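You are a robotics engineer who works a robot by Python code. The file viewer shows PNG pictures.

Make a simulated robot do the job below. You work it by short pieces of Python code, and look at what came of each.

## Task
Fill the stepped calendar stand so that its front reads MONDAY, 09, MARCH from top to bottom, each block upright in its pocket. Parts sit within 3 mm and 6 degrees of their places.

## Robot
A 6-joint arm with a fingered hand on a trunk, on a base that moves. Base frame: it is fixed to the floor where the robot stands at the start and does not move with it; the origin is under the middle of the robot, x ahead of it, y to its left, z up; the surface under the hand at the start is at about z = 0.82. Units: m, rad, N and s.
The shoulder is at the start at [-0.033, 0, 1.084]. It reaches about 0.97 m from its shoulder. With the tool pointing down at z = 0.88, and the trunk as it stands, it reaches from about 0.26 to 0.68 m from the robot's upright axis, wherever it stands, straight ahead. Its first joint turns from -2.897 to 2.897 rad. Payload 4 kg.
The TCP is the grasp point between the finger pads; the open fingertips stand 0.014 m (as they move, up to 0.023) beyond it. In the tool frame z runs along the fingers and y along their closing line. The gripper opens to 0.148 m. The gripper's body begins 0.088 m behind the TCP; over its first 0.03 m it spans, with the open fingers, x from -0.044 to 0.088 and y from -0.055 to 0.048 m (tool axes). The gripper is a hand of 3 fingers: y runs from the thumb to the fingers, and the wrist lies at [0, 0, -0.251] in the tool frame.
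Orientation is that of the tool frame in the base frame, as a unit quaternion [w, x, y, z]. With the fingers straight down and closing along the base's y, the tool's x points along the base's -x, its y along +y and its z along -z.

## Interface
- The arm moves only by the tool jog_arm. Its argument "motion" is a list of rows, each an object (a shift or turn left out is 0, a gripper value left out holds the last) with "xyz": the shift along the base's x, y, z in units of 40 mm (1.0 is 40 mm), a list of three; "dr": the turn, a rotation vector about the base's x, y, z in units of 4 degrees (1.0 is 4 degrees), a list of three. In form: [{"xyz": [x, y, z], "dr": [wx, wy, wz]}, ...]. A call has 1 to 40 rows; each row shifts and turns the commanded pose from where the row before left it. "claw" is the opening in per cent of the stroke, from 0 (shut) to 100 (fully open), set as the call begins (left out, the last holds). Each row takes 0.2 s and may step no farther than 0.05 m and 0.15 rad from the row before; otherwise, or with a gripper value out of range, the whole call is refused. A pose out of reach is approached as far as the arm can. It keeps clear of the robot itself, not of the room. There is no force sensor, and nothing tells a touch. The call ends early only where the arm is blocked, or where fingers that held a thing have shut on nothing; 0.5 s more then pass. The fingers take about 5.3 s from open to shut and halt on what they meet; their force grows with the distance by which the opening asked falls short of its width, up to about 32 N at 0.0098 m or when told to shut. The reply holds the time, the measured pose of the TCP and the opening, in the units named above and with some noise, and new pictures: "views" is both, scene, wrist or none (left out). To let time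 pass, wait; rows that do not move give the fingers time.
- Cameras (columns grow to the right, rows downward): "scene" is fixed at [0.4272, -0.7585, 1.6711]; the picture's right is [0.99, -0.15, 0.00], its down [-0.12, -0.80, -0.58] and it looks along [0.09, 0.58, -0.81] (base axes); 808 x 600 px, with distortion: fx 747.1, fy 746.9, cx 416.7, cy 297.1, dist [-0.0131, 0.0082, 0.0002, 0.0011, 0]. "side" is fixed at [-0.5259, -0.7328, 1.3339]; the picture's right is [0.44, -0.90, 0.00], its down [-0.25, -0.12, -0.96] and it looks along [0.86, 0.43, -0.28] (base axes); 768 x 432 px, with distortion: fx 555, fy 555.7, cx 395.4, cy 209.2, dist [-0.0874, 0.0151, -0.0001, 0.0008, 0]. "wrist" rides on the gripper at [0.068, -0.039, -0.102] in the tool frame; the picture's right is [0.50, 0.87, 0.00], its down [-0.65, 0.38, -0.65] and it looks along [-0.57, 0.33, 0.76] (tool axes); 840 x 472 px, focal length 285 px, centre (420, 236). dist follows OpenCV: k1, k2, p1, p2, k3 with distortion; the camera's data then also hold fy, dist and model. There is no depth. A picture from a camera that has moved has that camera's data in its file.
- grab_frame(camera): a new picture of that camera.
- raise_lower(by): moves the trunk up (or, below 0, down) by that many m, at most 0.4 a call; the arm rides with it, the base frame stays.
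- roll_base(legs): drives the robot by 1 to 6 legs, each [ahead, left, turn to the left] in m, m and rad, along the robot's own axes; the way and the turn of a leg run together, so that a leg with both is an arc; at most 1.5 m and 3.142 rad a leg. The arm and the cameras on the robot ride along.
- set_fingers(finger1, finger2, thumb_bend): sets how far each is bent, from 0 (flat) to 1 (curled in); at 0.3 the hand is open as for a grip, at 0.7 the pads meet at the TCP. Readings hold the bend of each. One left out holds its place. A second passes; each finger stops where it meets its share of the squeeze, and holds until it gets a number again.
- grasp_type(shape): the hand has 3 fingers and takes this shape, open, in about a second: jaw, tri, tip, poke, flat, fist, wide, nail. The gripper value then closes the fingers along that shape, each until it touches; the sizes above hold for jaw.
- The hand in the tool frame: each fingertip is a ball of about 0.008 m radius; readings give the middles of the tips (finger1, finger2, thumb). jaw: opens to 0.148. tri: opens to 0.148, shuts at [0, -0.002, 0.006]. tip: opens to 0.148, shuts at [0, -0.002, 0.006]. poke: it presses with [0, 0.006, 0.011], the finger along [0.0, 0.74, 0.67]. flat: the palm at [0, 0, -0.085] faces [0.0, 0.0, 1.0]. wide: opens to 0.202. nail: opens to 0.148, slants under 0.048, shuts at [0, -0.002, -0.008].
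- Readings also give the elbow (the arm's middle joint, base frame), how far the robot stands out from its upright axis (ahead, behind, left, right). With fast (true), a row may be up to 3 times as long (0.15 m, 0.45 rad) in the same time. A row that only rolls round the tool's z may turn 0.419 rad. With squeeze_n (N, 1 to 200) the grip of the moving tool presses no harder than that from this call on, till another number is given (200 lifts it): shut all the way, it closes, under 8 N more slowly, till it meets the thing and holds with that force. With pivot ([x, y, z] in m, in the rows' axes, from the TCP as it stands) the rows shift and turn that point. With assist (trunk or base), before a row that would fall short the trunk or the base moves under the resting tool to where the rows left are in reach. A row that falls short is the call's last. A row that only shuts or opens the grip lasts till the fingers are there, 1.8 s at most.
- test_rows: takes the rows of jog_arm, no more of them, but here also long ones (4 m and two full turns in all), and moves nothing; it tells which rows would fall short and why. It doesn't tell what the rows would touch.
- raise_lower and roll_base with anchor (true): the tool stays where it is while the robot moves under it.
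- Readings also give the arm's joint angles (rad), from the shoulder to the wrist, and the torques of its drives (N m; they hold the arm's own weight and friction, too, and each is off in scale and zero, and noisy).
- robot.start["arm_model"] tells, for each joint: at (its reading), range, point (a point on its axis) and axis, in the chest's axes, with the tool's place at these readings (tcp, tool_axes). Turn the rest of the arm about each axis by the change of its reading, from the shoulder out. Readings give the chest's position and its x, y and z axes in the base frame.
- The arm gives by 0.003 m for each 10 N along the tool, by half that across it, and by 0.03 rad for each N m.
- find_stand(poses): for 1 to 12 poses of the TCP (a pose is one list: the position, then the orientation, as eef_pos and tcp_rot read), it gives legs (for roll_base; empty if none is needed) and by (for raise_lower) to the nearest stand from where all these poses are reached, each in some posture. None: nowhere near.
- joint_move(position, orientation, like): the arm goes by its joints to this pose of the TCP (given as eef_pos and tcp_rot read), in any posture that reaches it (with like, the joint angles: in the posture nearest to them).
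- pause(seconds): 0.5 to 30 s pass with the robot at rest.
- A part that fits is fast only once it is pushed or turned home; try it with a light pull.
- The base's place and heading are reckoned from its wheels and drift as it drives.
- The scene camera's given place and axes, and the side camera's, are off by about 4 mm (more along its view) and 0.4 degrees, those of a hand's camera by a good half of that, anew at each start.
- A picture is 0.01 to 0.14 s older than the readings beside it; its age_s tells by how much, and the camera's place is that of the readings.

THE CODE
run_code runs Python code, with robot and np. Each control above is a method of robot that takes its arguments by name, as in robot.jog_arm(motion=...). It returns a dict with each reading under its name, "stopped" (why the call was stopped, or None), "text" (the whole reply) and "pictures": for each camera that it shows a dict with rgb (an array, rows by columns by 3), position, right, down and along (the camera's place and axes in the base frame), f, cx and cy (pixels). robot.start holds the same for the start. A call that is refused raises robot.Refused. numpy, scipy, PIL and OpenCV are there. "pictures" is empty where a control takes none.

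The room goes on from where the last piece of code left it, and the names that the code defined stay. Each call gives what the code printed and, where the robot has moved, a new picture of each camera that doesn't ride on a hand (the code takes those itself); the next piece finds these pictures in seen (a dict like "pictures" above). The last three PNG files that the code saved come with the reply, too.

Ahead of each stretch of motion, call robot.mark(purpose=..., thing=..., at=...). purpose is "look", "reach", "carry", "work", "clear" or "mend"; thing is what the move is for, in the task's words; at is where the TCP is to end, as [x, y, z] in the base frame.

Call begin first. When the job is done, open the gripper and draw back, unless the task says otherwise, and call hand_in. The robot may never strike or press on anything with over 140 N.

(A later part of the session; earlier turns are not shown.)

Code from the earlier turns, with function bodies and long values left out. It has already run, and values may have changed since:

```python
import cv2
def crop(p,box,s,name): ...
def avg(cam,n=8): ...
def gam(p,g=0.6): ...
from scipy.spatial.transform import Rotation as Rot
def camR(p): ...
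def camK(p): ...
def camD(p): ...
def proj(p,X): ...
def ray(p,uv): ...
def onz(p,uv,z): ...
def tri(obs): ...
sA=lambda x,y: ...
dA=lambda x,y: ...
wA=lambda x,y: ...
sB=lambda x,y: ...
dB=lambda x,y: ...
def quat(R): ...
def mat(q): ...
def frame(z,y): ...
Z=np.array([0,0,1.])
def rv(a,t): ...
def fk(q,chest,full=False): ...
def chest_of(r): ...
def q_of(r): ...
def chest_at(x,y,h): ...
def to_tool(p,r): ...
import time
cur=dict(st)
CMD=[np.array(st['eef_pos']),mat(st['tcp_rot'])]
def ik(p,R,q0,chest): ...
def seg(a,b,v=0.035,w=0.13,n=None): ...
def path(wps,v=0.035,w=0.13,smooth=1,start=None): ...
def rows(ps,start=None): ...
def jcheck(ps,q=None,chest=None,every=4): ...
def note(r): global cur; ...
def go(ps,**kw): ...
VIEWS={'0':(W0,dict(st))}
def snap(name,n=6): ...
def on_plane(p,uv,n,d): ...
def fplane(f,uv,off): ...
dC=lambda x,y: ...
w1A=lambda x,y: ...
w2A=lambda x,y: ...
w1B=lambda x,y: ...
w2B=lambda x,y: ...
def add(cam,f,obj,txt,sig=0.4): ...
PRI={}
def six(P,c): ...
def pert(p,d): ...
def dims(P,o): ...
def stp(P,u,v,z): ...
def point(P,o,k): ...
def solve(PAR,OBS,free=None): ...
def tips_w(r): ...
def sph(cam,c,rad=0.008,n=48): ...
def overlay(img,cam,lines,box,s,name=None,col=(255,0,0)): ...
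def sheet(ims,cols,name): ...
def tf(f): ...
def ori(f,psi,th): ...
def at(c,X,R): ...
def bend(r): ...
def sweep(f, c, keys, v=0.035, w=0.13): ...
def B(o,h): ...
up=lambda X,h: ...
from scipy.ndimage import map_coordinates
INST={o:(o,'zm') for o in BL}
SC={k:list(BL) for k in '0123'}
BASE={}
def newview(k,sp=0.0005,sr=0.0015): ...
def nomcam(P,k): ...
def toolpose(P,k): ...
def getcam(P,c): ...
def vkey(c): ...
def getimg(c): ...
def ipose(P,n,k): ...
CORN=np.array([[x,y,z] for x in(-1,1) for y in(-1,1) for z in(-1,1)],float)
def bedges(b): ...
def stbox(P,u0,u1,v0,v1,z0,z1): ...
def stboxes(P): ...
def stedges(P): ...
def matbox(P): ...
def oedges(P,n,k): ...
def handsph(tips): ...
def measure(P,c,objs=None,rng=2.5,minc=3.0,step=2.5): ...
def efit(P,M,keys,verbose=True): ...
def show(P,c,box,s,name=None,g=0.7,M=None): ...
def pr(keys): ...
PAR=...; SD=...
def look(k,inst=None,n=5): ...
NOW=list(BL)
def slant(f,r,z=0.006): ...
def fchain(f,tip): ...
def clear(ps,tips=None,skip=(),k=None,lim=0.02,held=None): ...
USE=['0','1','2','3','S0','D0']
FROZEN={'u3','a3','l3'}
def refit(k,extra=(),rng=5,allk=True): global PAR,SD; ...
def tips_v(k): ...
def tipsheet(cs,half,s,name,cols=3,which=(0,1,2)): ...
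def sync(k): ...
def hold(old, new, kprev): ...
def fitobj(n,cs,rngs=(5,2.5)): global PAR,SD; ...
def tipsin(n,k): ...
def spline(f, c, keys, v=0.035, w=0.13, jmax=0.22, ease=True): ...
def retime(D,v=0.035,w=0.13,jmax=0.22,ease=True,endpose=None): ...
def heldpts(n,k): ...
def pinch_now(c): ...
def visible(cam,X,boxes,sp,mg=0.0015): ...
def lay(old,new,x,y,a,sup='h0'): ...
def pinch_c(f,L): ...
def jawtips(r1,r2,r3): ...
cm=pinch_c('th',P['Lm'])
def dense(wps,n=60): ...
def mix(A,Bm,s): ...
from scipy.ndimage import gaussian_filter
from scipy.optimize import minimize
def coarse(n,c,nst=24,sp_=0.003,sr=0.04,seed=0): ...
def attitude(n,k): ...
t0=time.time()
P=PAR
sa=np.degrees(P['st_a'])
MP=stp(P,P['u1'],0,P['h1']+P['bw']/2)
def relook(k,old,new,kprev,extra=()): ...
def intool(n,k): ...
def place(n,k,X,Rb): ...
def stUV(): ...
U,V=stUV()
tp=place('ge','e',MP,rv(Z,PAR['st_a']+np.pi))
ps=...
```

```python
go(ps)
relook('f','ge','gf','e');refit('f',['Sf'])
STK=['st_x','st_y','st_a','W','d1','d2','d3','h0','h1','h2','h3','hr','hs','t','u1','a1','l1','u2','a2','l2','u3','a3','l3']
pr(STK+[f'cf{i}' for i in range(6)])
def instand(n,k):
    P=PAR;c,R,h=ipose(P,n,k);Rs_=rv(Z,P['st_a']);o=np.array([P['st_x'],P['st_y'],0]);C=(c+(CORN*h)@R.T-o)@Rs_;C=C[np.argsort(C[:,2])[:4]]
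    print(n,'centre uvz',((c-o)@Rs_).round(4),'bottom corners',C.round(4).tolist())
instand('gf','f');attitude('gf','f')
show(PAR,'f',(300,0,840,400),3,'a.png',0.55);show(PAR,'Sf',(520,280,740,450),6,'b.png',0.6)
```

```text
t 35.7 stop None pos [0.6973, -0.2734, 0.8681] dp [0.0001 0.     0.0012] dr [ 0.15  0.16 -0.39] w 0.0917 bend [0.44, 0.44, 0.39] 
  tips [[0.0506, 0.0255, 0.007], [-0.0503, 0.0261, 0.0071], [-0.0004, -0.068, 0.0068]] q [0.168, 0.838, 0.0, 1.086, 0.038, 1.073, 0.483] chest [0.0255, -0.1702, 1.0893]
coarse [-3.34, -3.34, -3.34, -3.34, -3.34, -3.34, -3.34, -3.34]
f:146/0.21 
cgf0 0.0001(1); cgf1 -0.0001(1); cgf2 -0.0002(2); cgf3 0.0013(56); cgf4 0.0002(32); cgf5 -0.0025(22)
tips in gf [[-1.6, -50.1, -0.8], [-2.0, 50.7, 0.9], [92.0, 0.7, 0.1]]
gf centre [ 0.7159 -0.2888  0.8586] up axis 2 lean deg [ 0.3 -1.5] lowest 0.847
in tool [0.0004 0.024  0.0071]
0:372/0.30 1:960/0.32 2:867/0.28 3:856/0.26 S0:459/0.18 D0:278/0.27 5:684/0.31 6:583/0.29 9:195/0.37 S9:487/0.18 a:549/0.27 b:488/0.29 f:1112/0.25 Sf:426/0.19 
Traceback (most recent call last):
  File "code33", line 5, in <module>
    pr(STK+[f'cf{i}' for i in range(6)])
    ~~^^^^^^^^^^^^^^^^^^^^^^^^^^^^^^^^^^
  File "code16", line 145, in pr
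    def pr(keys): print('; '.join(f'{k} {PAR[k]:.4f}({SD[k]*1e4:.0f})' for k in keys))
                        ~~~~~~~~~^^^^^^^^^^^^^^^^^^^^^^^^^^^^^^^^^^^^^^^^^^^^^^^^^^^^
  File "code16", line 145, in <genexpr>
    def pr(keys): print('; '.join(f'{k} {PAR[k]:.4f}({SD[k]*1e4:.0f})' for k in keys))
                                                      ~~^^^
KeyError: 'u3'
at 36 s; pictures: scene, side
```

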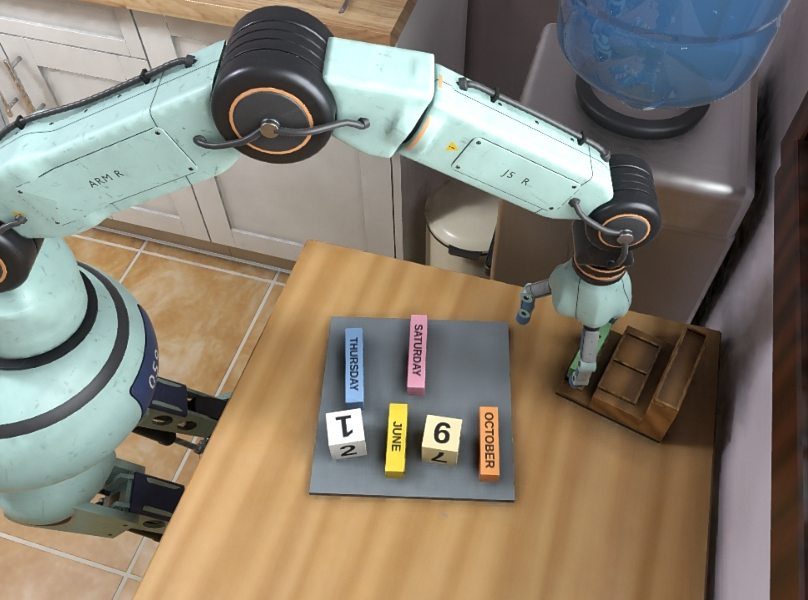

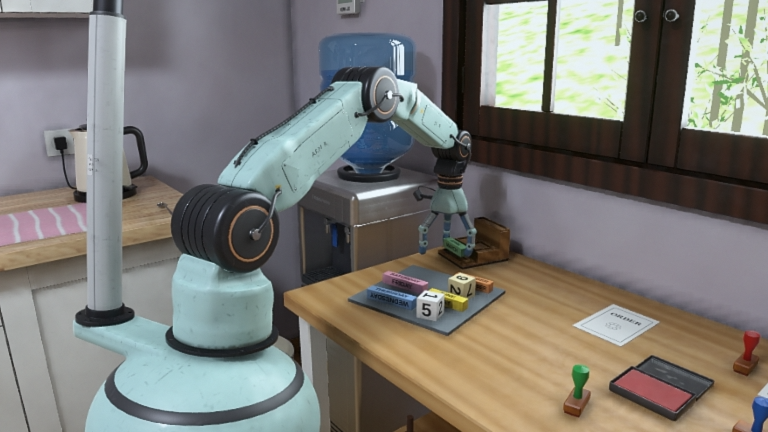

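```python
def pr(keys): print('; '.join(f'{k} {PAR[k]:.4f}({SD.get(k,0)*1e4:.0f})' for k in keys))
pr(STK+['bw','Lm','cs']+[f'cf{i}' for i in range(6)])
def instand(n,k):
    P=PAR;c,R,h=ipose(P,n,k);Rs_=rv(Z,P['st_a']);o=np.array([P['st_x'],P['st_y'],0]);C=(c+(CORN*h)@R.T-o)@Rs_;C=C[np.argsort(C[:,2])[:4]]
    print(n,'centre uvz',((c-o)@Rs_).round(4),'bottom corners',C.round(4).tolist())
instand('gf','f');attitude('gf','f');tipsin('gf','f')
show(PAR,'f',(300,0,840,400),3,'a.png',0.55);show(PAR,'Sf',(520,280,740,450),6,'b.png',0.6)
sheet([show(PAR,k,(390,130,570,310),4.5) for k in 'ef'],2,'c.png')
```

```text
st_x 0.7046(3); st_y -0.2798(4); st_a -0.6678(12); W 0.1194(1); d1 0.0437(1); d2 0.1074(2); d3 0.1373(2); h0 0.8198(5); h1 0.8324(5); h2 0.8565(5); h3 0.9007(5); hr 0.0049(1); hs 0.0047(1); t 0.0027(0); u1 0.0144(1); a1 0.0290(1); l1 0.0950(1); u2 0.0684(1); a2 0.0492(1); l2 0.0957(2); u3 0.1225(0); a3 0.0292(0); l3 0.1163(0); bw 0.0214(0); Lm 0.0876(1); cs 0.0416(0); cf0 0.0004(3); cf1 -0.0003(3); cf2 0.0000(3); cf3 -0.0025(7); cf4 -0.0002(6); cf5 -0.0006(6)
gf centre uvz [0.0149 0.0001 0.8587] bottom corners [[0.0255, -0.0435, 0.8472], [0.0041, -0.0436, 0.8476], [0.0253, 0.044, 0.8485], [0.0039, 0.044, 0.8489]]
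gf centre [ 0.7164 -0.289   0.8587] up axis 2 lean deg [ 0.3 -1.4] lowest 0.8472
tips in gf [[-1.5, -50.2, -1.0], [-1.9, 50.7, 0.8], [92.1, 0.6, 0.0]]
at 36 s; pictures: a.png, b.png, c.png
```

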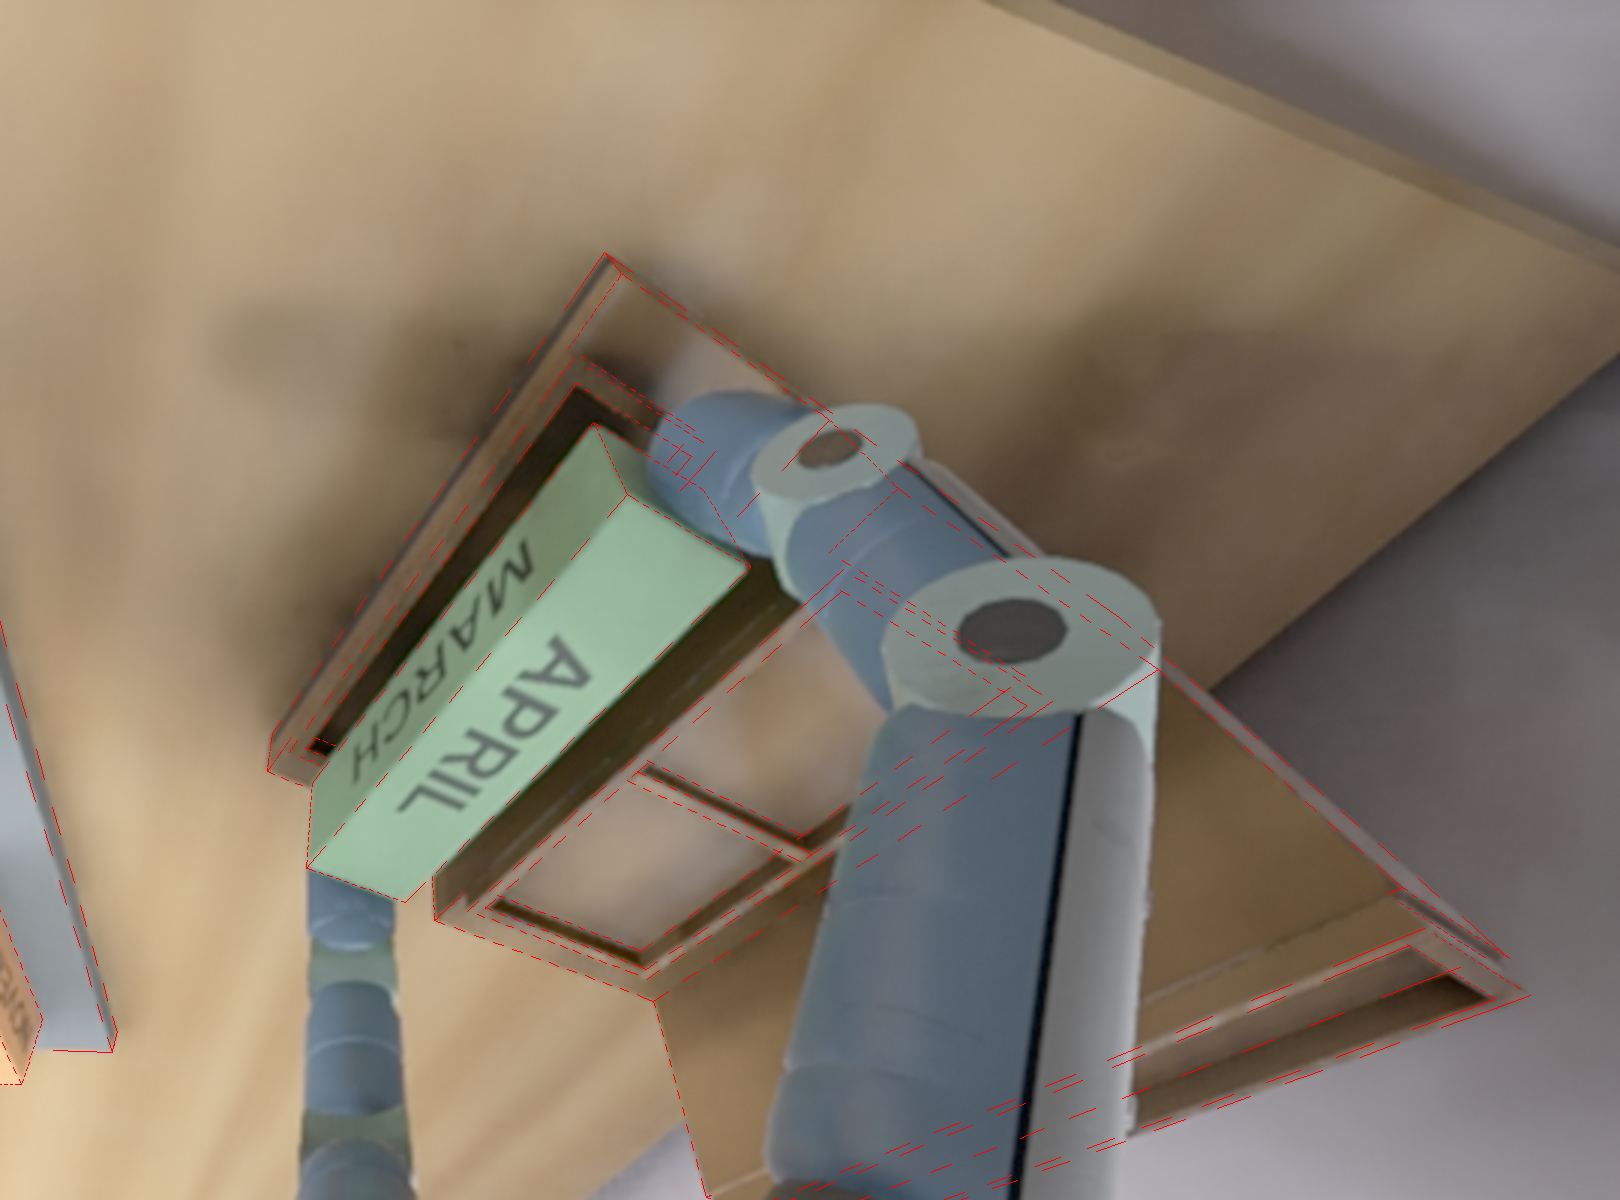

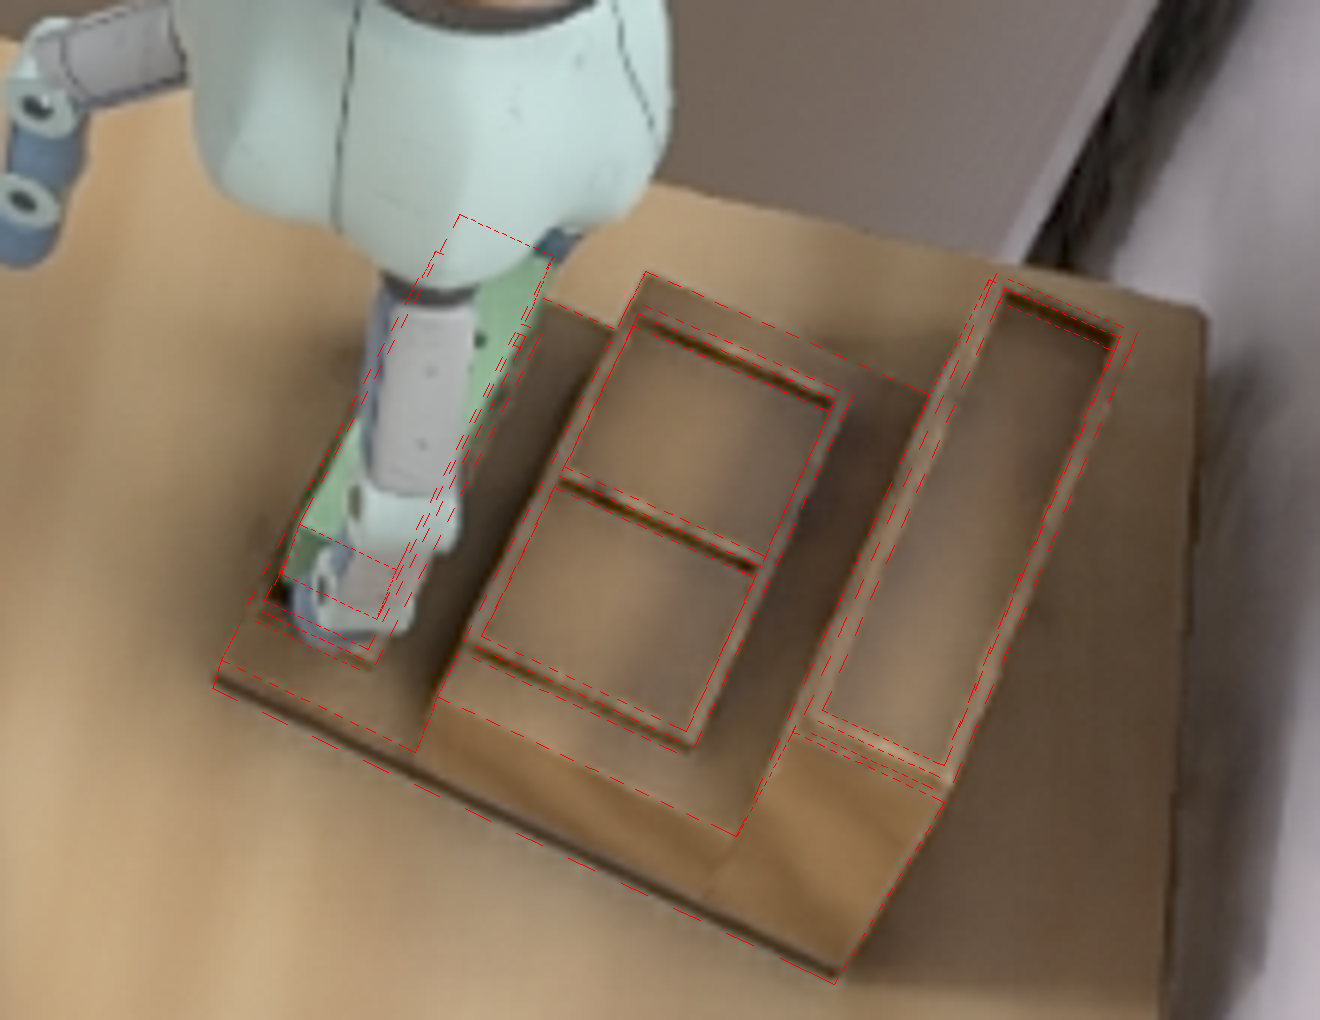

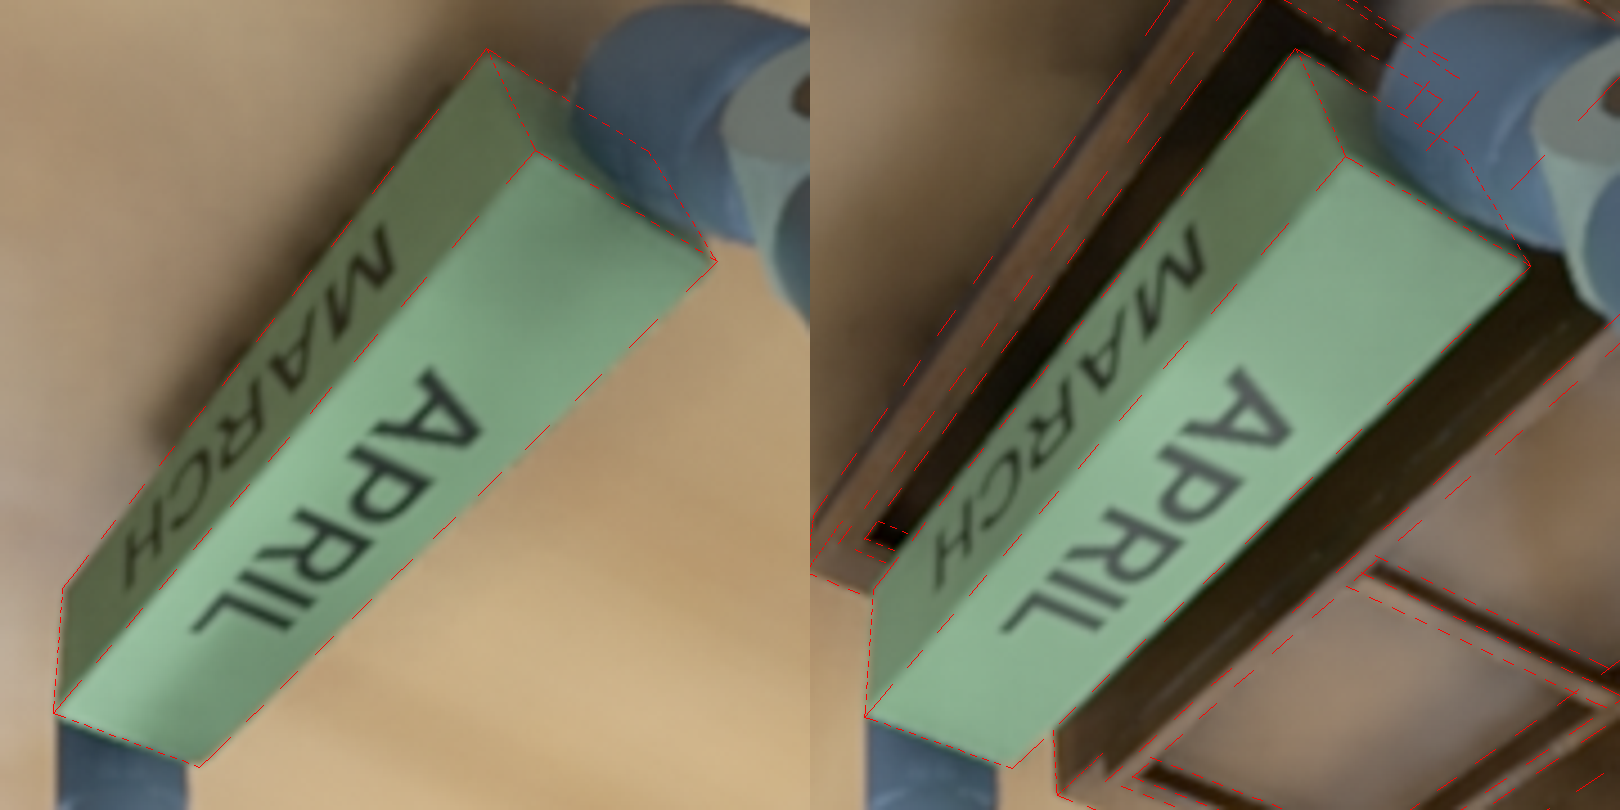

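```python
import inspect
GAM=[2.2]
def measure(P,c,objs=None,rng=2.5,minc=3.0,step=2.5):
    k=vkey(c);cam=getcam(P,c);img=getimg(c);gm=GAM[0]
    if img.get('gm')!=gm: img['lin']=(img['rgbf']/255)**gm;img['gm']=gm
    G=img['lin'];H,Wd=G.shape[:2]
    boxes=[ipose(P,n,k) for n in SC[k]]+stboxes(P)+[matbox(P)];p,R=toolpose(P,k);sp=handsph(VIEWS[k][1]['fingertips']);sp[:,:3]=p+sp[:,:3]@R.T
    if c[0] in 'SD':
        J=fk(q_of(VIEWS[k][1]),chest_of(VIEWS[k][1]),True)[2];sp=np.vstack([sp]+[np.c_[J[i]+np.outer(np.linspace(0,1,12),J[i+1]-J[i]),[0.07]*12] for i in(1,2,3)])
    cand=[]
    for n in SC[k]+['st','mat']:
        for ei,(a,b) in enumerate(oedges(P,n,k)):
            if min((a-cam['position'])@cam['along'],(b-cam['position'])@cam['along'])<0.01:continue
            l=np.linalg.norm(np.diff(proj(cam,[a,b]),axis=0))
            if l<6:continue
            s=np.linspace(2.5/l,1-2.5/l,int(min(40,max(2,(l-5)/step))));X=a+np.outer(s,b-a);uv=proj(cam,X);T=proj(cam,X+(b-a)*1e-3)-uv;T/=np.linalg.norm(T,axis=1)[:,None]
            ok=visible(cam,X,boxes,sp,0.002)&(uv[:,0]>5)&(uv[:,0]<Wd-5)&(uv[:,1]>5)&(uv[:,1]<H-5)
            if ok.any():cand.append((n,ei,s[ok],uv[ok],T[ok],l/len(s)))
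    AU=np.vstack([x[3] for x in cand]);AI=np.concatenate([[i]*len(x[2]) for i,x in enumerate(cand)]);AS=np.concatenate([[x[5]]*len(x[2]) for x in cand]);out=[]
    o=np.arange(-rng-1.5,rng+1.51,0.25)
    for i,(n,ei,s,uv,T,_) in enumerate(cand):
        if (objs and n not in objs) or (n=='st' and ei in(0,1,9)):continue
        N=np.c_[-T[:,1],T[:,0]];dd=AU[None]-uv[:,None];dn=(dd*N[:,None]).sum(2);near=(np.abs((dd*T[:,None]).sum(2))<AS*0.6+0.5)&(AI!=i)
        clear=np.where(near,np.abs(dn),99).min(1)
        pts=uv[:,None,None]+N[:,None,None]*o[None,:,None,None]+T[:,None,None]*np.array([-1.2,-0.4,0.4,1.2])[None,None,:,None]-0.5
        pr=np.stack([map_coordinates(G[...,ch],[pts[...,1],pts[...,0]],order=1,mode='nearest').mean(2) for ch in range(3)],-1)
        pr=pr*255/gm*(pr.mean((1,2),keepdims=True)+1e-3)**(1/gm-1)
        g=np.linalg.norm(pr[:,4:]-pr[:,:-4],axis=2);oo=o[2:-2];keep=[];off=[]
        for j in range(len(s)):
            if clear[j]<2.6:continue
            m=np.where(np.abs(oo)<=min(rng,clear[j]/2),g[j],0).argmax()
            if g[j,m]<minc or g[j,m]<g[j,m-1] or g[j,m]<g[j,m+1]:continue
            sl=slice(max(0,m-4),m+5);ww=np.maximum(g[j,sl]-0.7*g[j,m],0);keep.append(j);off.append((ww*oo[sl]).sum()/ww.sum())
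        if len(keep)>=2:out.append((c,n,ei,s[keep],uv[keep]+N[keep]*np.array(off)[:,None],N[keep]))
    return out
P_=dict(PAR);RES={}
for gm in [1.0,1.5,2.2]:
    GAM[0]=gm;Q=dict(P_)
    for it in range(2):
        M=sum([measure(Q,c) for c in USE+['e']],[]);Q,sd=efit(Q,M,[x for x in Q if x not in FROZEN],it==1)
    RES[gm]=Q;print(gm,[(BASE[n][0]+six(Q,n)[:3]).round(4) for n in('ge','gf')],{k:round(Q[k],4) for k in['bw','Lm','Ld','cs','t','a1','l1','h0','zm','h1']},six(Q,'H'))
```

```text
0:342/0.29 1:935/0.31 2:838/0.27 3:834/0.25 S0:420/0.15 D0:265/0.27 5:669/0.32 6:558/0.28 9:179/0.35 S9:438/0.15 a:535/0.24 b:472/0.24 f:1078/0.26 Sf:388/0.15 e:463/0.18 
1.0 [array([-0.    ,  0.0247,  0.0077]), array([0.0004, 0.0242, 0.0067])] {'bw': np.float64(0.0214), 'Lm': np.float64(0.0875), 'Ld': np.float64(0.1096), 'cs': np.float64(0.0415), 't': np.float64(0.0027), 'a1': np.float64(0.0289), 'l1': np.float64(0.0951), 'h0': np.float64(0.8199), 'zm': np.float64(0.8275), 'h1': np.float64(0.833)} [ 0.0005 -0.0018 -0.0031 -0.0029 -0.0034  0.0031]
0:342/0.25 1:933/0.25 2:848/0.23 3:842/0.21 S0:425/0.15 D0:278/0.25 5:672/0.27 6:560/0.27 9:182/0.28 S9:442/0.15 a:534/0.20 b:474/0.17 f:1082/0.23 Sf:394/0.16 e:463/0.15 
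1.5 [array([-0.    ,  0.0247,  0.0076]), array([0.0002, 0.0243, 0.0069])] {'bw': np.float64(0.0213), 'Lm': np.float64(0.0874), 'Ld': np.float64(0.1094), 'cs': np.float64(0.0414), 't': np.float64(0.0026), 'a1': np.float64(0.0288), 'l1': np.float64(0.0947), 'h0': np.float64(0.8199), 'zm': np.float64(0.8276), 'h1': np.float64(0.8332)} [ 0.0005 -0.0018 -0.003  -0.0032 -0.0033  0.0029]
0:341/0.21 1:921/0.19 2:856/0.17 3:846/0.18 S0:425/0.15 D0:291/0.24 5:672/0.23 6:561/0.32 9:186/0.20 S9:444/0.15 a:531/0.21 b:479/0.20 f:1069/0.21 Sf:395/0.17 e:461/0.17 
2.2 [array([-0.    ,  0.0246,  0.0076]), array([0.    , 0.0243, 0.007 ])] {'bw': np.float64(0.0213), 'Lm': np.float64(0.0873), 'Ld': np.float64(0.1092), 'cs': np.float64(0.0414), 't': np.float64(0.0025), 'a1': np.float64(0.0286), 'l1': np.float64(0.0943), 'h0': np.float64(0.8199), 'zm': np.float64(0.8278), 'h1': np.float64(0.8334)} [ 0.0004 -0.0019 -0.0029 -0.0038 -0.003   0.0028]
at 36 s; pictures: none, as the robot has not moved
```

```python
GAM[0]=2.2;PAR=RES[2.2];USE.append('e')
PAR['a3']=PAR['a1'];PAR['u3']=PAR['d2']+PAR['a1']/2;PAR['l3']=PAR['Ld']+PAR['l1']-PAR['Lm']
P=PAR;U,V=stUV();instand('gf','f');print(P['u1'],P['h1'])
MP=stp(P,P['u1'],0,P['h1']+P['bw']/2);sync('f')
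def shift_to(n,k,X,yaw=None,level=0.0):
    c,R,h=ipose(PAR,n,k);p,Rt=toolpose(PAR,k);j=np.abs(R[2]).argmax();u_=R[:,j]*np.sign(R[2,j]);D=Rot.from_rotvec(np.cross(u_,Z)*level).as_matrix()
    if yaw is not None:
        e=R[:,(j+2)%3];da=(yaw-np.arctan2(e[1],e[0])+np.pi/4)%(np.pi/2)-np.pi/4;D=rv(Z,da)@D
    b=c-u_*h[j];return (X-Z*h[j]+D@(p-b),D@Rt)
t1=shift_to('gf','f',MP+Z*0.008-U*0.001,P['st_a'],0.6)
go(path([(*t1,0.003)]),squeeze_n=5)
relook('g','gf','gg','f');refit('g');instand('gg','g');tipsin('gg','g');pr(['u1','h1'])
```

```text
gf centre uvz [ 0.0153 -0.0004  0.859 ] bottom corners [[0.0257, -0.0439, 0.8474], [0.0044, -0.0438, 0.8479], [0.0257, 0.0435, 0.8488], [0.0045, 0.0435, 0.8493]]
0.014200934988226544 0.8333584975446127
t 36.9 stop None pos [0.6953, -0.2733, 0.8595] dp [-0.0005 -0.0003  0.0004] dr [ 0.3  -0.02  0.28] w 0.0917 bend [0.44, 0.43, 0.39] 
  tips [[0.0506, 0.0255, 0.007], [-0.0503, 0.0261, 0.0071], [-0.0004, -0.068, 0.0068]] q [0.159, 0.836, 0.0, 1.11, 0.021, 1.042, 0.494] chest [0.0256, -0.1702, 1.0893]
coarse [-3.34, -3.34, -3.34, -3.34, -3.34, -3.34, -3.34, -3.34]
g:105/0.12 
cgg0 -0.0010(4); cgg1 0.0008(4); cgg2 0.0014(6); cgg3 0.0004(84); cgg4 -0.0131(80); cgg5 0.0072(57)
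tips in gg [[-0.2, -51.2, 0.6], [-1.6, 49.7, 1.2], [92.9, 0.5, 0.8]]
gg centre [ 0.7142 -0.2879  0.8504] up axis 2 lean deg [ 0.4 -0.2] lowest 0.8396
in tool [-0.0006  0.0249  0.0079]
0:341/0.22 1:922/0.19 2:856/0.18 3:847/0.18 S0:424/0.15 D0:291/0.25 5:676/0.23 6:566/0.30 9:185/0.18 S9:444/0.15 a:525/0.21 b:475/0.22 f:1062/0.19 Sf:394/0.16 e:459/0.18 g:1011/0.20 
gg centre uvz [ 0.0133 -0.0001  0.8523] bottom corners [[0.024, -0.0436, 0.8413], [0.0028, -0.0437, 0.8415], [0.0235, 0.0436, 0.8419], [0.0023, 0.0435, 0.8421]]
tips in gg [[-1.2, -50.9, -0.8], [-1.8, 50.0, 0.9], [92.3, 0.2, -0.3]]
u1 0.0143(0); h1 0.8333(5)
at 37 s; pictures: scene, side
```

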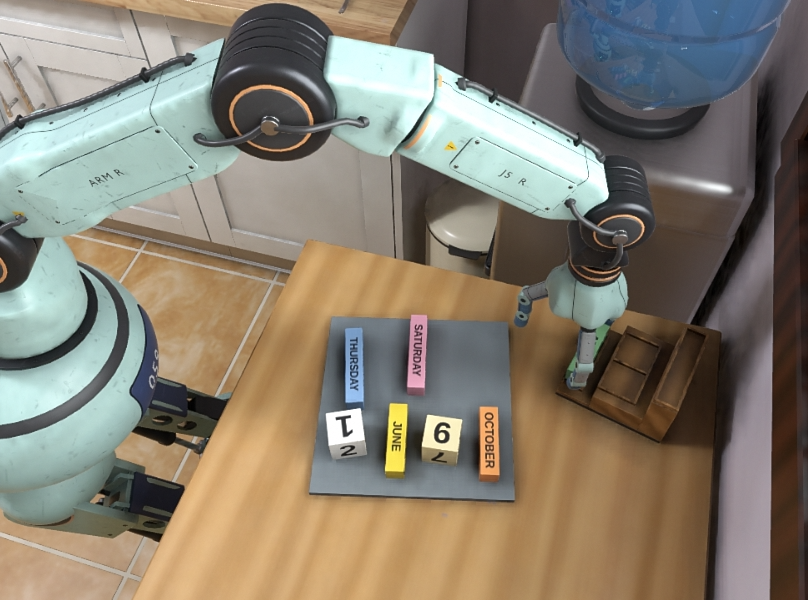

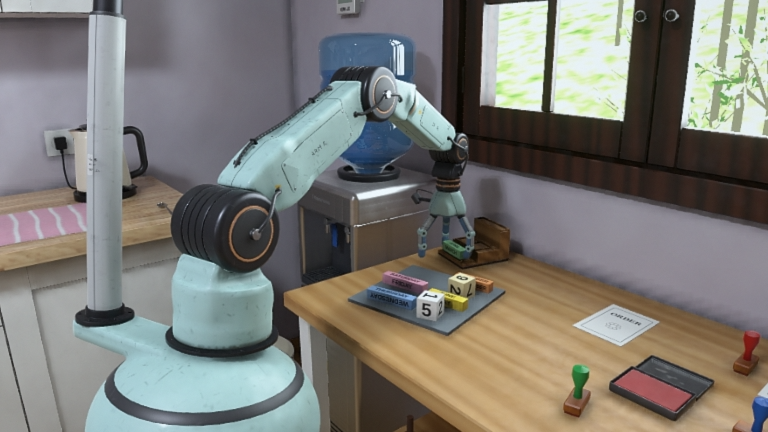

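```python
note(robot.set_fingers(finger1=0.455,finger2=0.455))
def relook(k,old,new,kprev,extra=(),dy=None):
    hold(old,new,kprev)
    if dy is not None:BASE[new]=(BASE[new][0]+dy,BASE[new][1])
    look(k);coarse(new,k,sp_=0.002,sr=0.03);fitobj(new,[k,*extra],(2.5,))
def report(n,k): instand(n,k);attitude(n,k);tipsin(n,k);print('in tool',intool(n,k)[0])
def local(k,n,extra=(),stand=False):
    global PAR,SD
    keys=[f'c{k}{i}' for i in range(6)]
    PAR,SD=efit(PAR,measure(PAR,k,[x for x in SC[k] if INST[x][1]!='tool']+['mat','st'],rng=5),keys,False)
    keys+=[f'c{n}{i}' for i in range(6)] if INST[n][1] in('tool','free') else [n+'_x',n+'_y',n+'_a']
    if stand:keys+=['st_x','st_y','st_a']
    for it in range(2):PAR,SD=efit(PAR,sum([measure(PAR,c) for c in[k,*extra]],[]),keys,it==1)
    pr(keys)
relook('h','gg','gh','g');local('h','gh',['Sh']);report('gh','h')
show(PAR,'h',(370,70,590,320),5,'a.png',0.55)
```

```text
t 37.8 stop None pos [0.6955, -0.273, 0.8594] dp [-0.0003  0.      0.0003] dr [ 0.3  -0.02  0.28] w 0.0937 bend [0.43, 0.42, 0.39] 
  tips [[0.0502, 0.0275, 0.0058], [-0.0524, 0.0273, 0.0059], [-0.0004, -0.068, 0.0068]] q [0.159, 0.836, 0.0, 1.11, 0.021, 1.044, 0.496] chest [0.0256, -0.1701, 1.0893]
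coarse [-3.34, -3.34, -3.34, -3.34, -3.34, -3.34, -3.34, -3.34]
h:147/0.14 
cgh0 -0.0003(1); cgh1 0.0003(1); cgh2 0.0005(2); cgh3 -0.0108(56); cgh4 -0.0007(31); cgh5 0.0013(22)
h:1028/0.20 Sh:387/0.16 
ch0 0.0006(1); ch1 0.0010(1); ch2 -0.0002(0); ch3 -0.0019(4); ch4 -0.0005(2); ch5 -0.0004(1); cgh0 -0.0003(1); cgh1 0.0003(1); cgh2 0.0005(2); cgh3 -0.0099(55); cgh4 -0.0011(31); cgh5 0.0016(22)
gh centre uvz [ 0.0153 -0.0001  0.8531] bottom corners [[0.0052, -0.0437, 0.8419], [0.0264, -0.0436, 0.8423], [0.0046, 0.0435, 0.8426], [0.0258, 0.0437, 0.843]]
gh centre [ 0.716  -0.2894  0.8531] up axis 2 lean deg [-1.1  0.3] lowest 0.8419
tips in gh [[-1.3, -50.8, -0.6], [-0.9, 51.8, 1.2], [94.3, -0.4, 1.5]]
in tool [-0.0006  0.0263  0.0061]
at 38 s; pictures: scene, side, a.png
```

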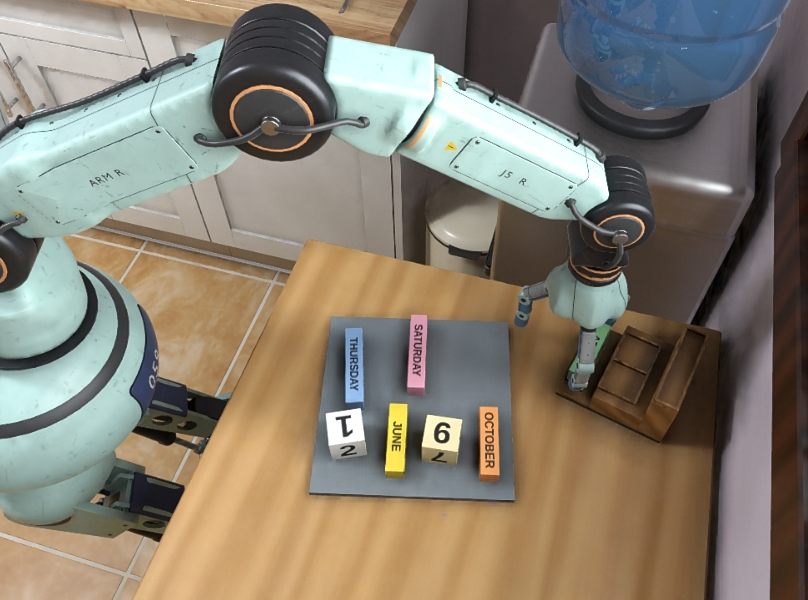

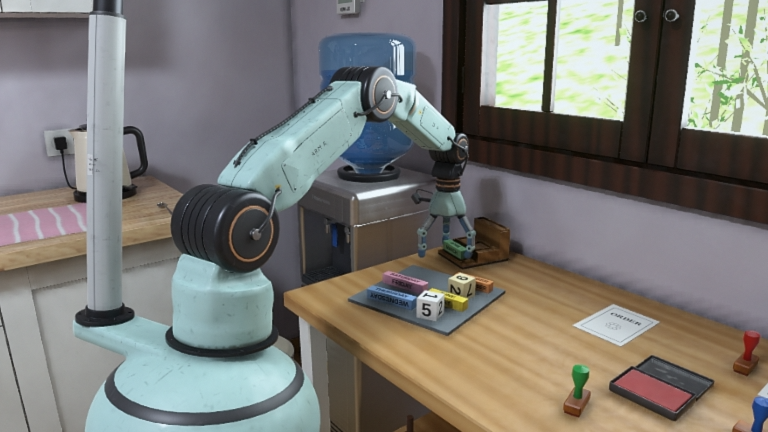

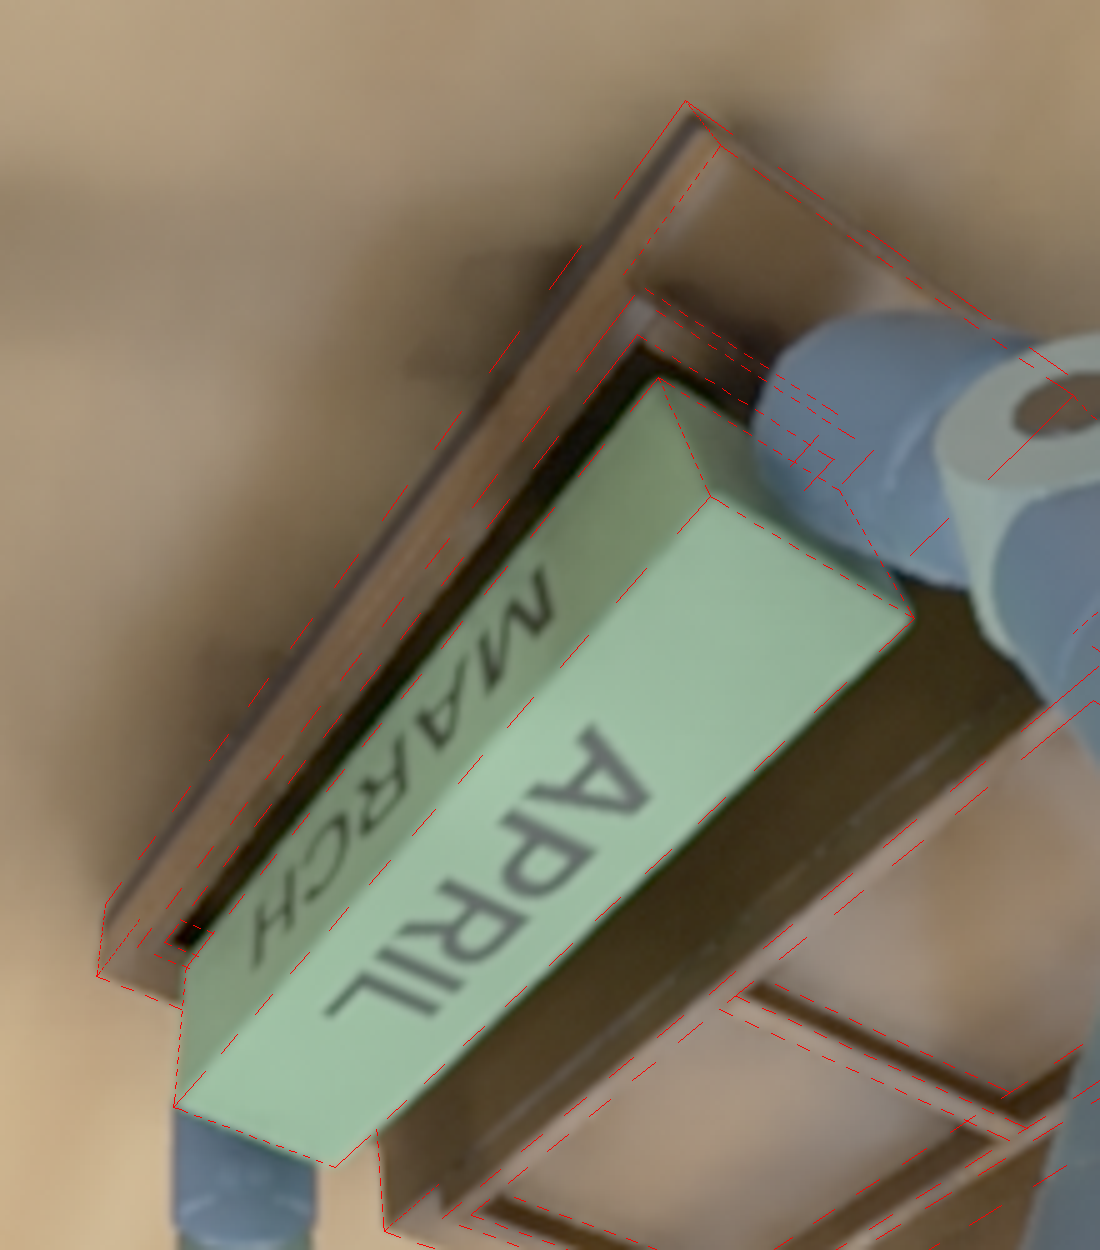

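```python
P=PAR;U,V=stUV();MP=stp(P,P['u1'],0,P['h1']+P['bw']/2);sync('h')
t1=shift_to('gh','h',MP+Z*0.007-U*0.0001,P['st_a']);t2=shift_to('gh','h',MP+Z*0.0016-U*0.0001,P['st_a'])
go(path([(*t1,0.0016),(*t2,0.002)],smooth=0))
relook('i','gh','gi','h');local('i','gi',['Si'],True);report('gi','i')
show(PAR,'i',(370,70,590,320),5,'a.png',0.55)
```

```text
t 39.1 stop None pos [0.6949, -0.2702, 0.8532] dp [0.0001 0.0014 0.0015] dr [ 0.16  0.09 -0.16] w 0.0938 bend [0.43, 0.43, 0.39] 
  tips [[0.0507, 0.0278, 0.0064], [-0.0508, 0.0289, 0.0058], [-0.0004, -0.068, 0.0068]] q [0.155, 0.843, 0.0, 1.121, 0.021, 1.026, 0.506] chest [0.0257, -0.1701, 1.0893]
coarse [-3.29, -3.29, -3.29, -3.29, -3.29, -3.29, -3.29, -3.29]
i:66/0.17 
cgi0 -0.0001(6); cgi1 -0.0002(7); cgi2 0.0001(10); cgi3 0.0269(105); cgi4 0.0038(129); cgi5 -0.0072(82)
i:874/0.20 Si:393/0.17 
ci0 0.0002(1); ci1 0.0001(1); ci2 0.0009(1); ci3 -0.0005(5); ci4 0.0003(3); ci5 0.0009(2); cgi0 -0.0003(6); cgi1 -0.0000(6); cgi2 0.0004(10); cgi3 0.0270(100); cgi4 0.0001(126); cgi5 -0.0049(81); st_x 0.7040(1); st_y -0.2798(1); st_a -0.6702(6)
gi centre uvz [0.0135 0.0002 0.8453] bottom corners [[0.0239, -0.0434, 0.8343], [0.0027, -0.0433, 0.8345], [0.0241, 0.0439, 0.8348], [0.0029, 0.0439, 0.8351]]
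gi centre [ 0.7148 -0.288   0.8453] up axis 2 lean deg [ 0.4 -0.7] lowest 0.8343
tips in gi [[-1.2, -51.4, -1.1], [-2.2, 50.1, 1.2], [94.6, -0.3, -1.5]]
in tool [-0.0007  0.0267  0.0061]
at 39 s; pictures: scene, side, a.png
```

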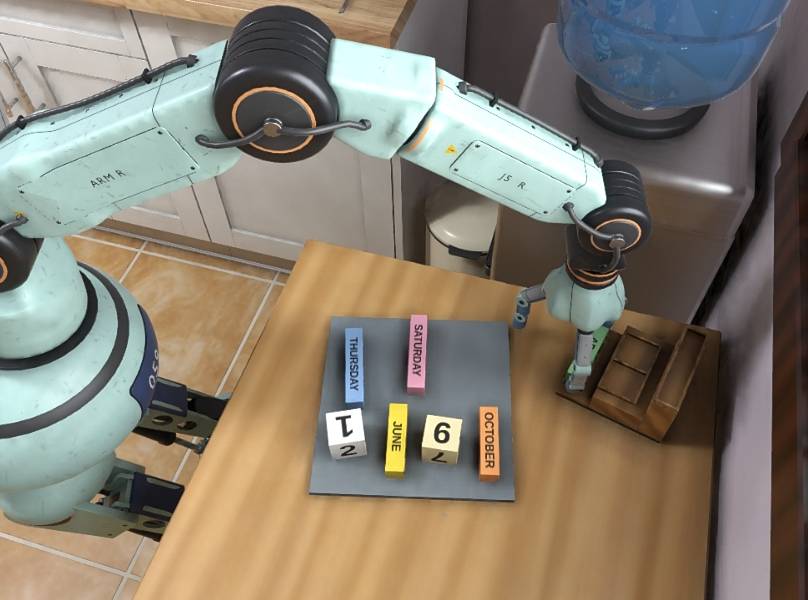

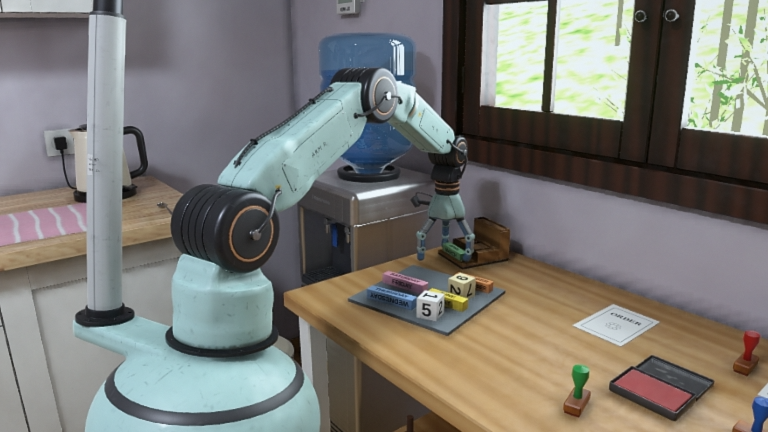

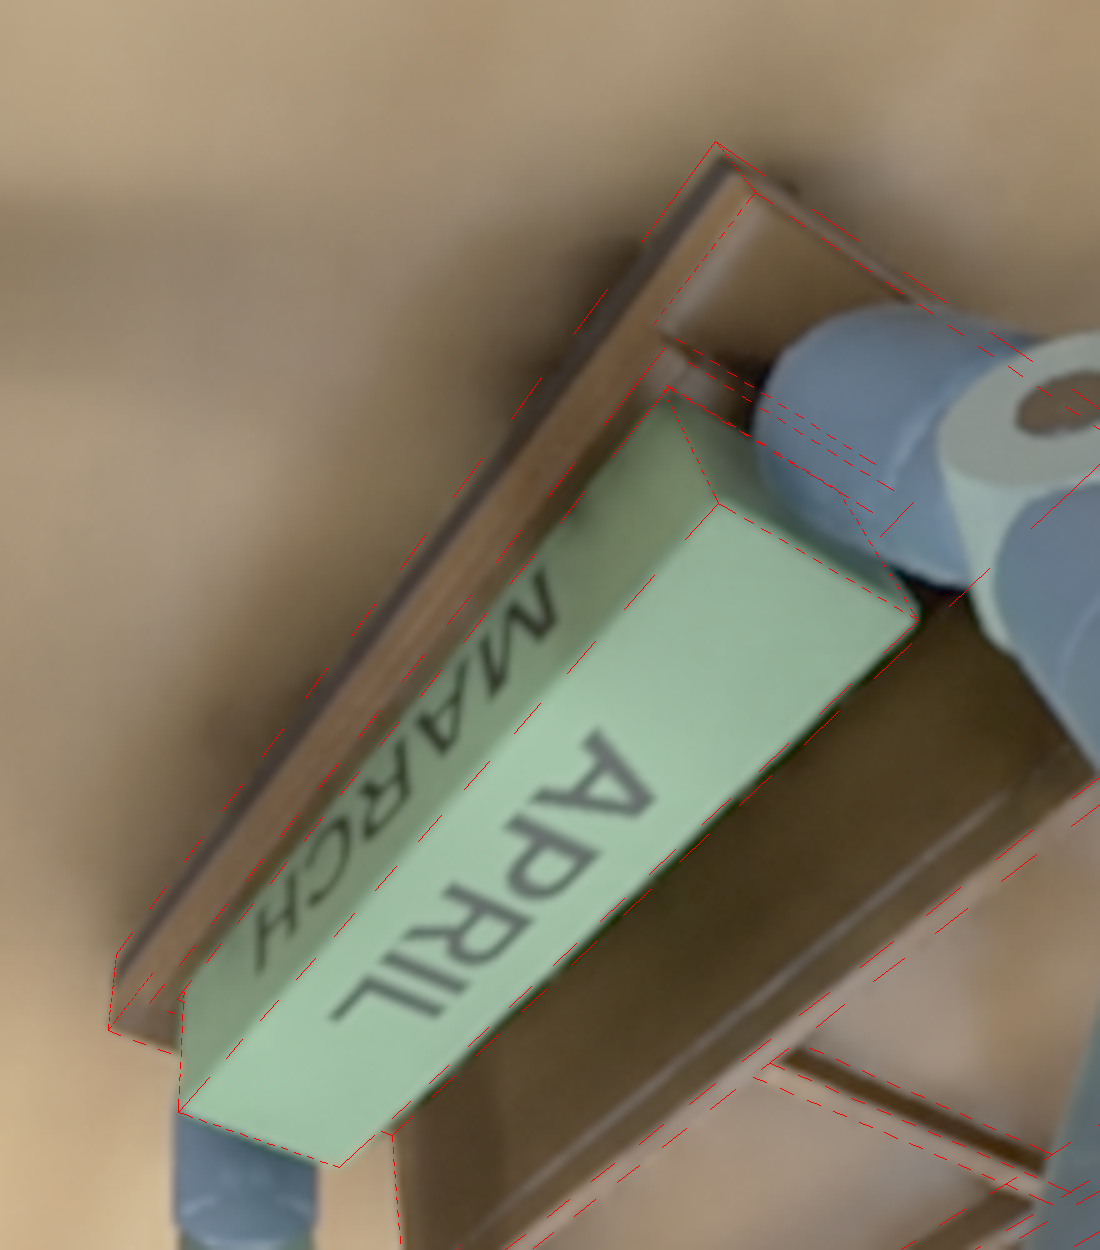

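```python
sync('i');upz=up(CMD[0],0.055)-U*0.012
robot.mark(purpose='clear',thing='MARCH block',at=[float(x) for x in upz])
note(robot.set_fingers(finger1=0.385,finger2=0.385))
ps=path([(up(CMD[0],0.025),CMD[1],0.013),(upz,CMD[1],0.02)]);clear(ps)
go(ps)
def drop(old,new,kprev,dz=0.):
    c,R,h=ipose(PAR,old,kprev);INST[new]=(INST[old][0],'free');BASE[new]=(c+Z*dz,R)
    for i in range(6):PAR[f'c{new}{i}']=0.;PRI[f'c{new}{i}']=0.003 if i<3 else 0.1
    NOW[NOW.index(old)]=new
drop('gi','gP','i',-0.0013);look('j');coarse('gP','j',sp_=0.0015,sr=0.02);local('j','gP',['Sj'],True);report('gP','j')
show(PAR,'j',(300,0,700,330),4,'a.png',0.55)
```

```text
t 40.1 stop None pos [0.6949, -0.2702, 0.8534] dp [0.0005 0.0006 0.0019] dr [ 0.12  0.08 -0.03] w 0.0986 bend [0.4, 0.39, 0.38] 
  tips [[0.055, 0.0309, 0.005], [-0.0564, 0.032, 0.0049], [-0.0004, -0.068, 0.0068]] q [0.155, 0.843, 0.0, 1.121, 0.021, 1.026, 0.506] chest [0.0256, -0.1701, 1.0893]
clear mm: {'st0': (np.float64(7.3), 'f1D', 0), 'st1': (np.float64(15.5), 'f2D', 0), 'st3': (np.float64(12.7), 'f1D', 0), 'st4': (np.float64(7.2), 'f1D', 0), 'st5': (np.float64(6.1), 'f2D', 0), 'st6': (np.float64(5.2), 'f1D', 0), 'st7': (np.float64(16.8), 'f2D', 0), 'st9': (np.float64(16.8), 'f2D', 0), 'st10': (np.float64(17.5), 'f1D', 0), 'mat': (np.float64(16.3), 'thD', 0)}
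t 41.6 stop None pos [0.6845, -0.2633, 0.9083] dp [-0.0005  0.0001  0.0018] dr [ 0.01  0.03 -0.03] w 0.099 bend [0.4, 0.39, 0.38] 
  tips [[0.0547, 0.0323, 0.0051], [-0.0564, 0.032, 0.0049], [-0.0004, -0.068, 0.0068]] q [0.148, 0.737, 0.0, 1.162, 0.019, 1.089, 0.515] chest [0.0256, -0.1701, 1.0893]
coarse [-2.99, -2.99, -2.99, -2.99, -2.99, -2.98, -2.98, -2.98]
j:893/0.15 Sj:395/0.16 
cj0 0.0005(1); cj1 -0.0009(1); cj2 0.0003(1); cj3 -0.0009(6); cj4 0.0012(5); cj5 -0.0005(3); cgP0 0.0005(2); cgP1 -0.0003(2); cgP2 -0.0011(3); cgP3 -0.0163(99); cgP4 0.0105(114); cgP5 -0.0067(48); st_x 0.7041(1); st_y -0.2799(1); st_a -0.6702(12)
gP centre uvz [0.0138 0.0001 0.8449] bottom corners [[0.0247, 0.0436, 0.8342], [0.0035, 0.0438, 0.8342], [0.0241, -0.0436, 0.8345], [0.0028, -0.0435, 0.8345]]
gP centre [ 0.715  -0.2884  0.8449] up axis 2 lean deg [0.2 0.1] lowest 0.8342
tips in gP [[7.2, -55.4, 56.9], [6.8, 55.7, 57.8], [107.1, 0.4, 55.6]]
in tool [-0.0004  0.0391  0.0623]
at 42 s; pictures: scene, side, a.png
```

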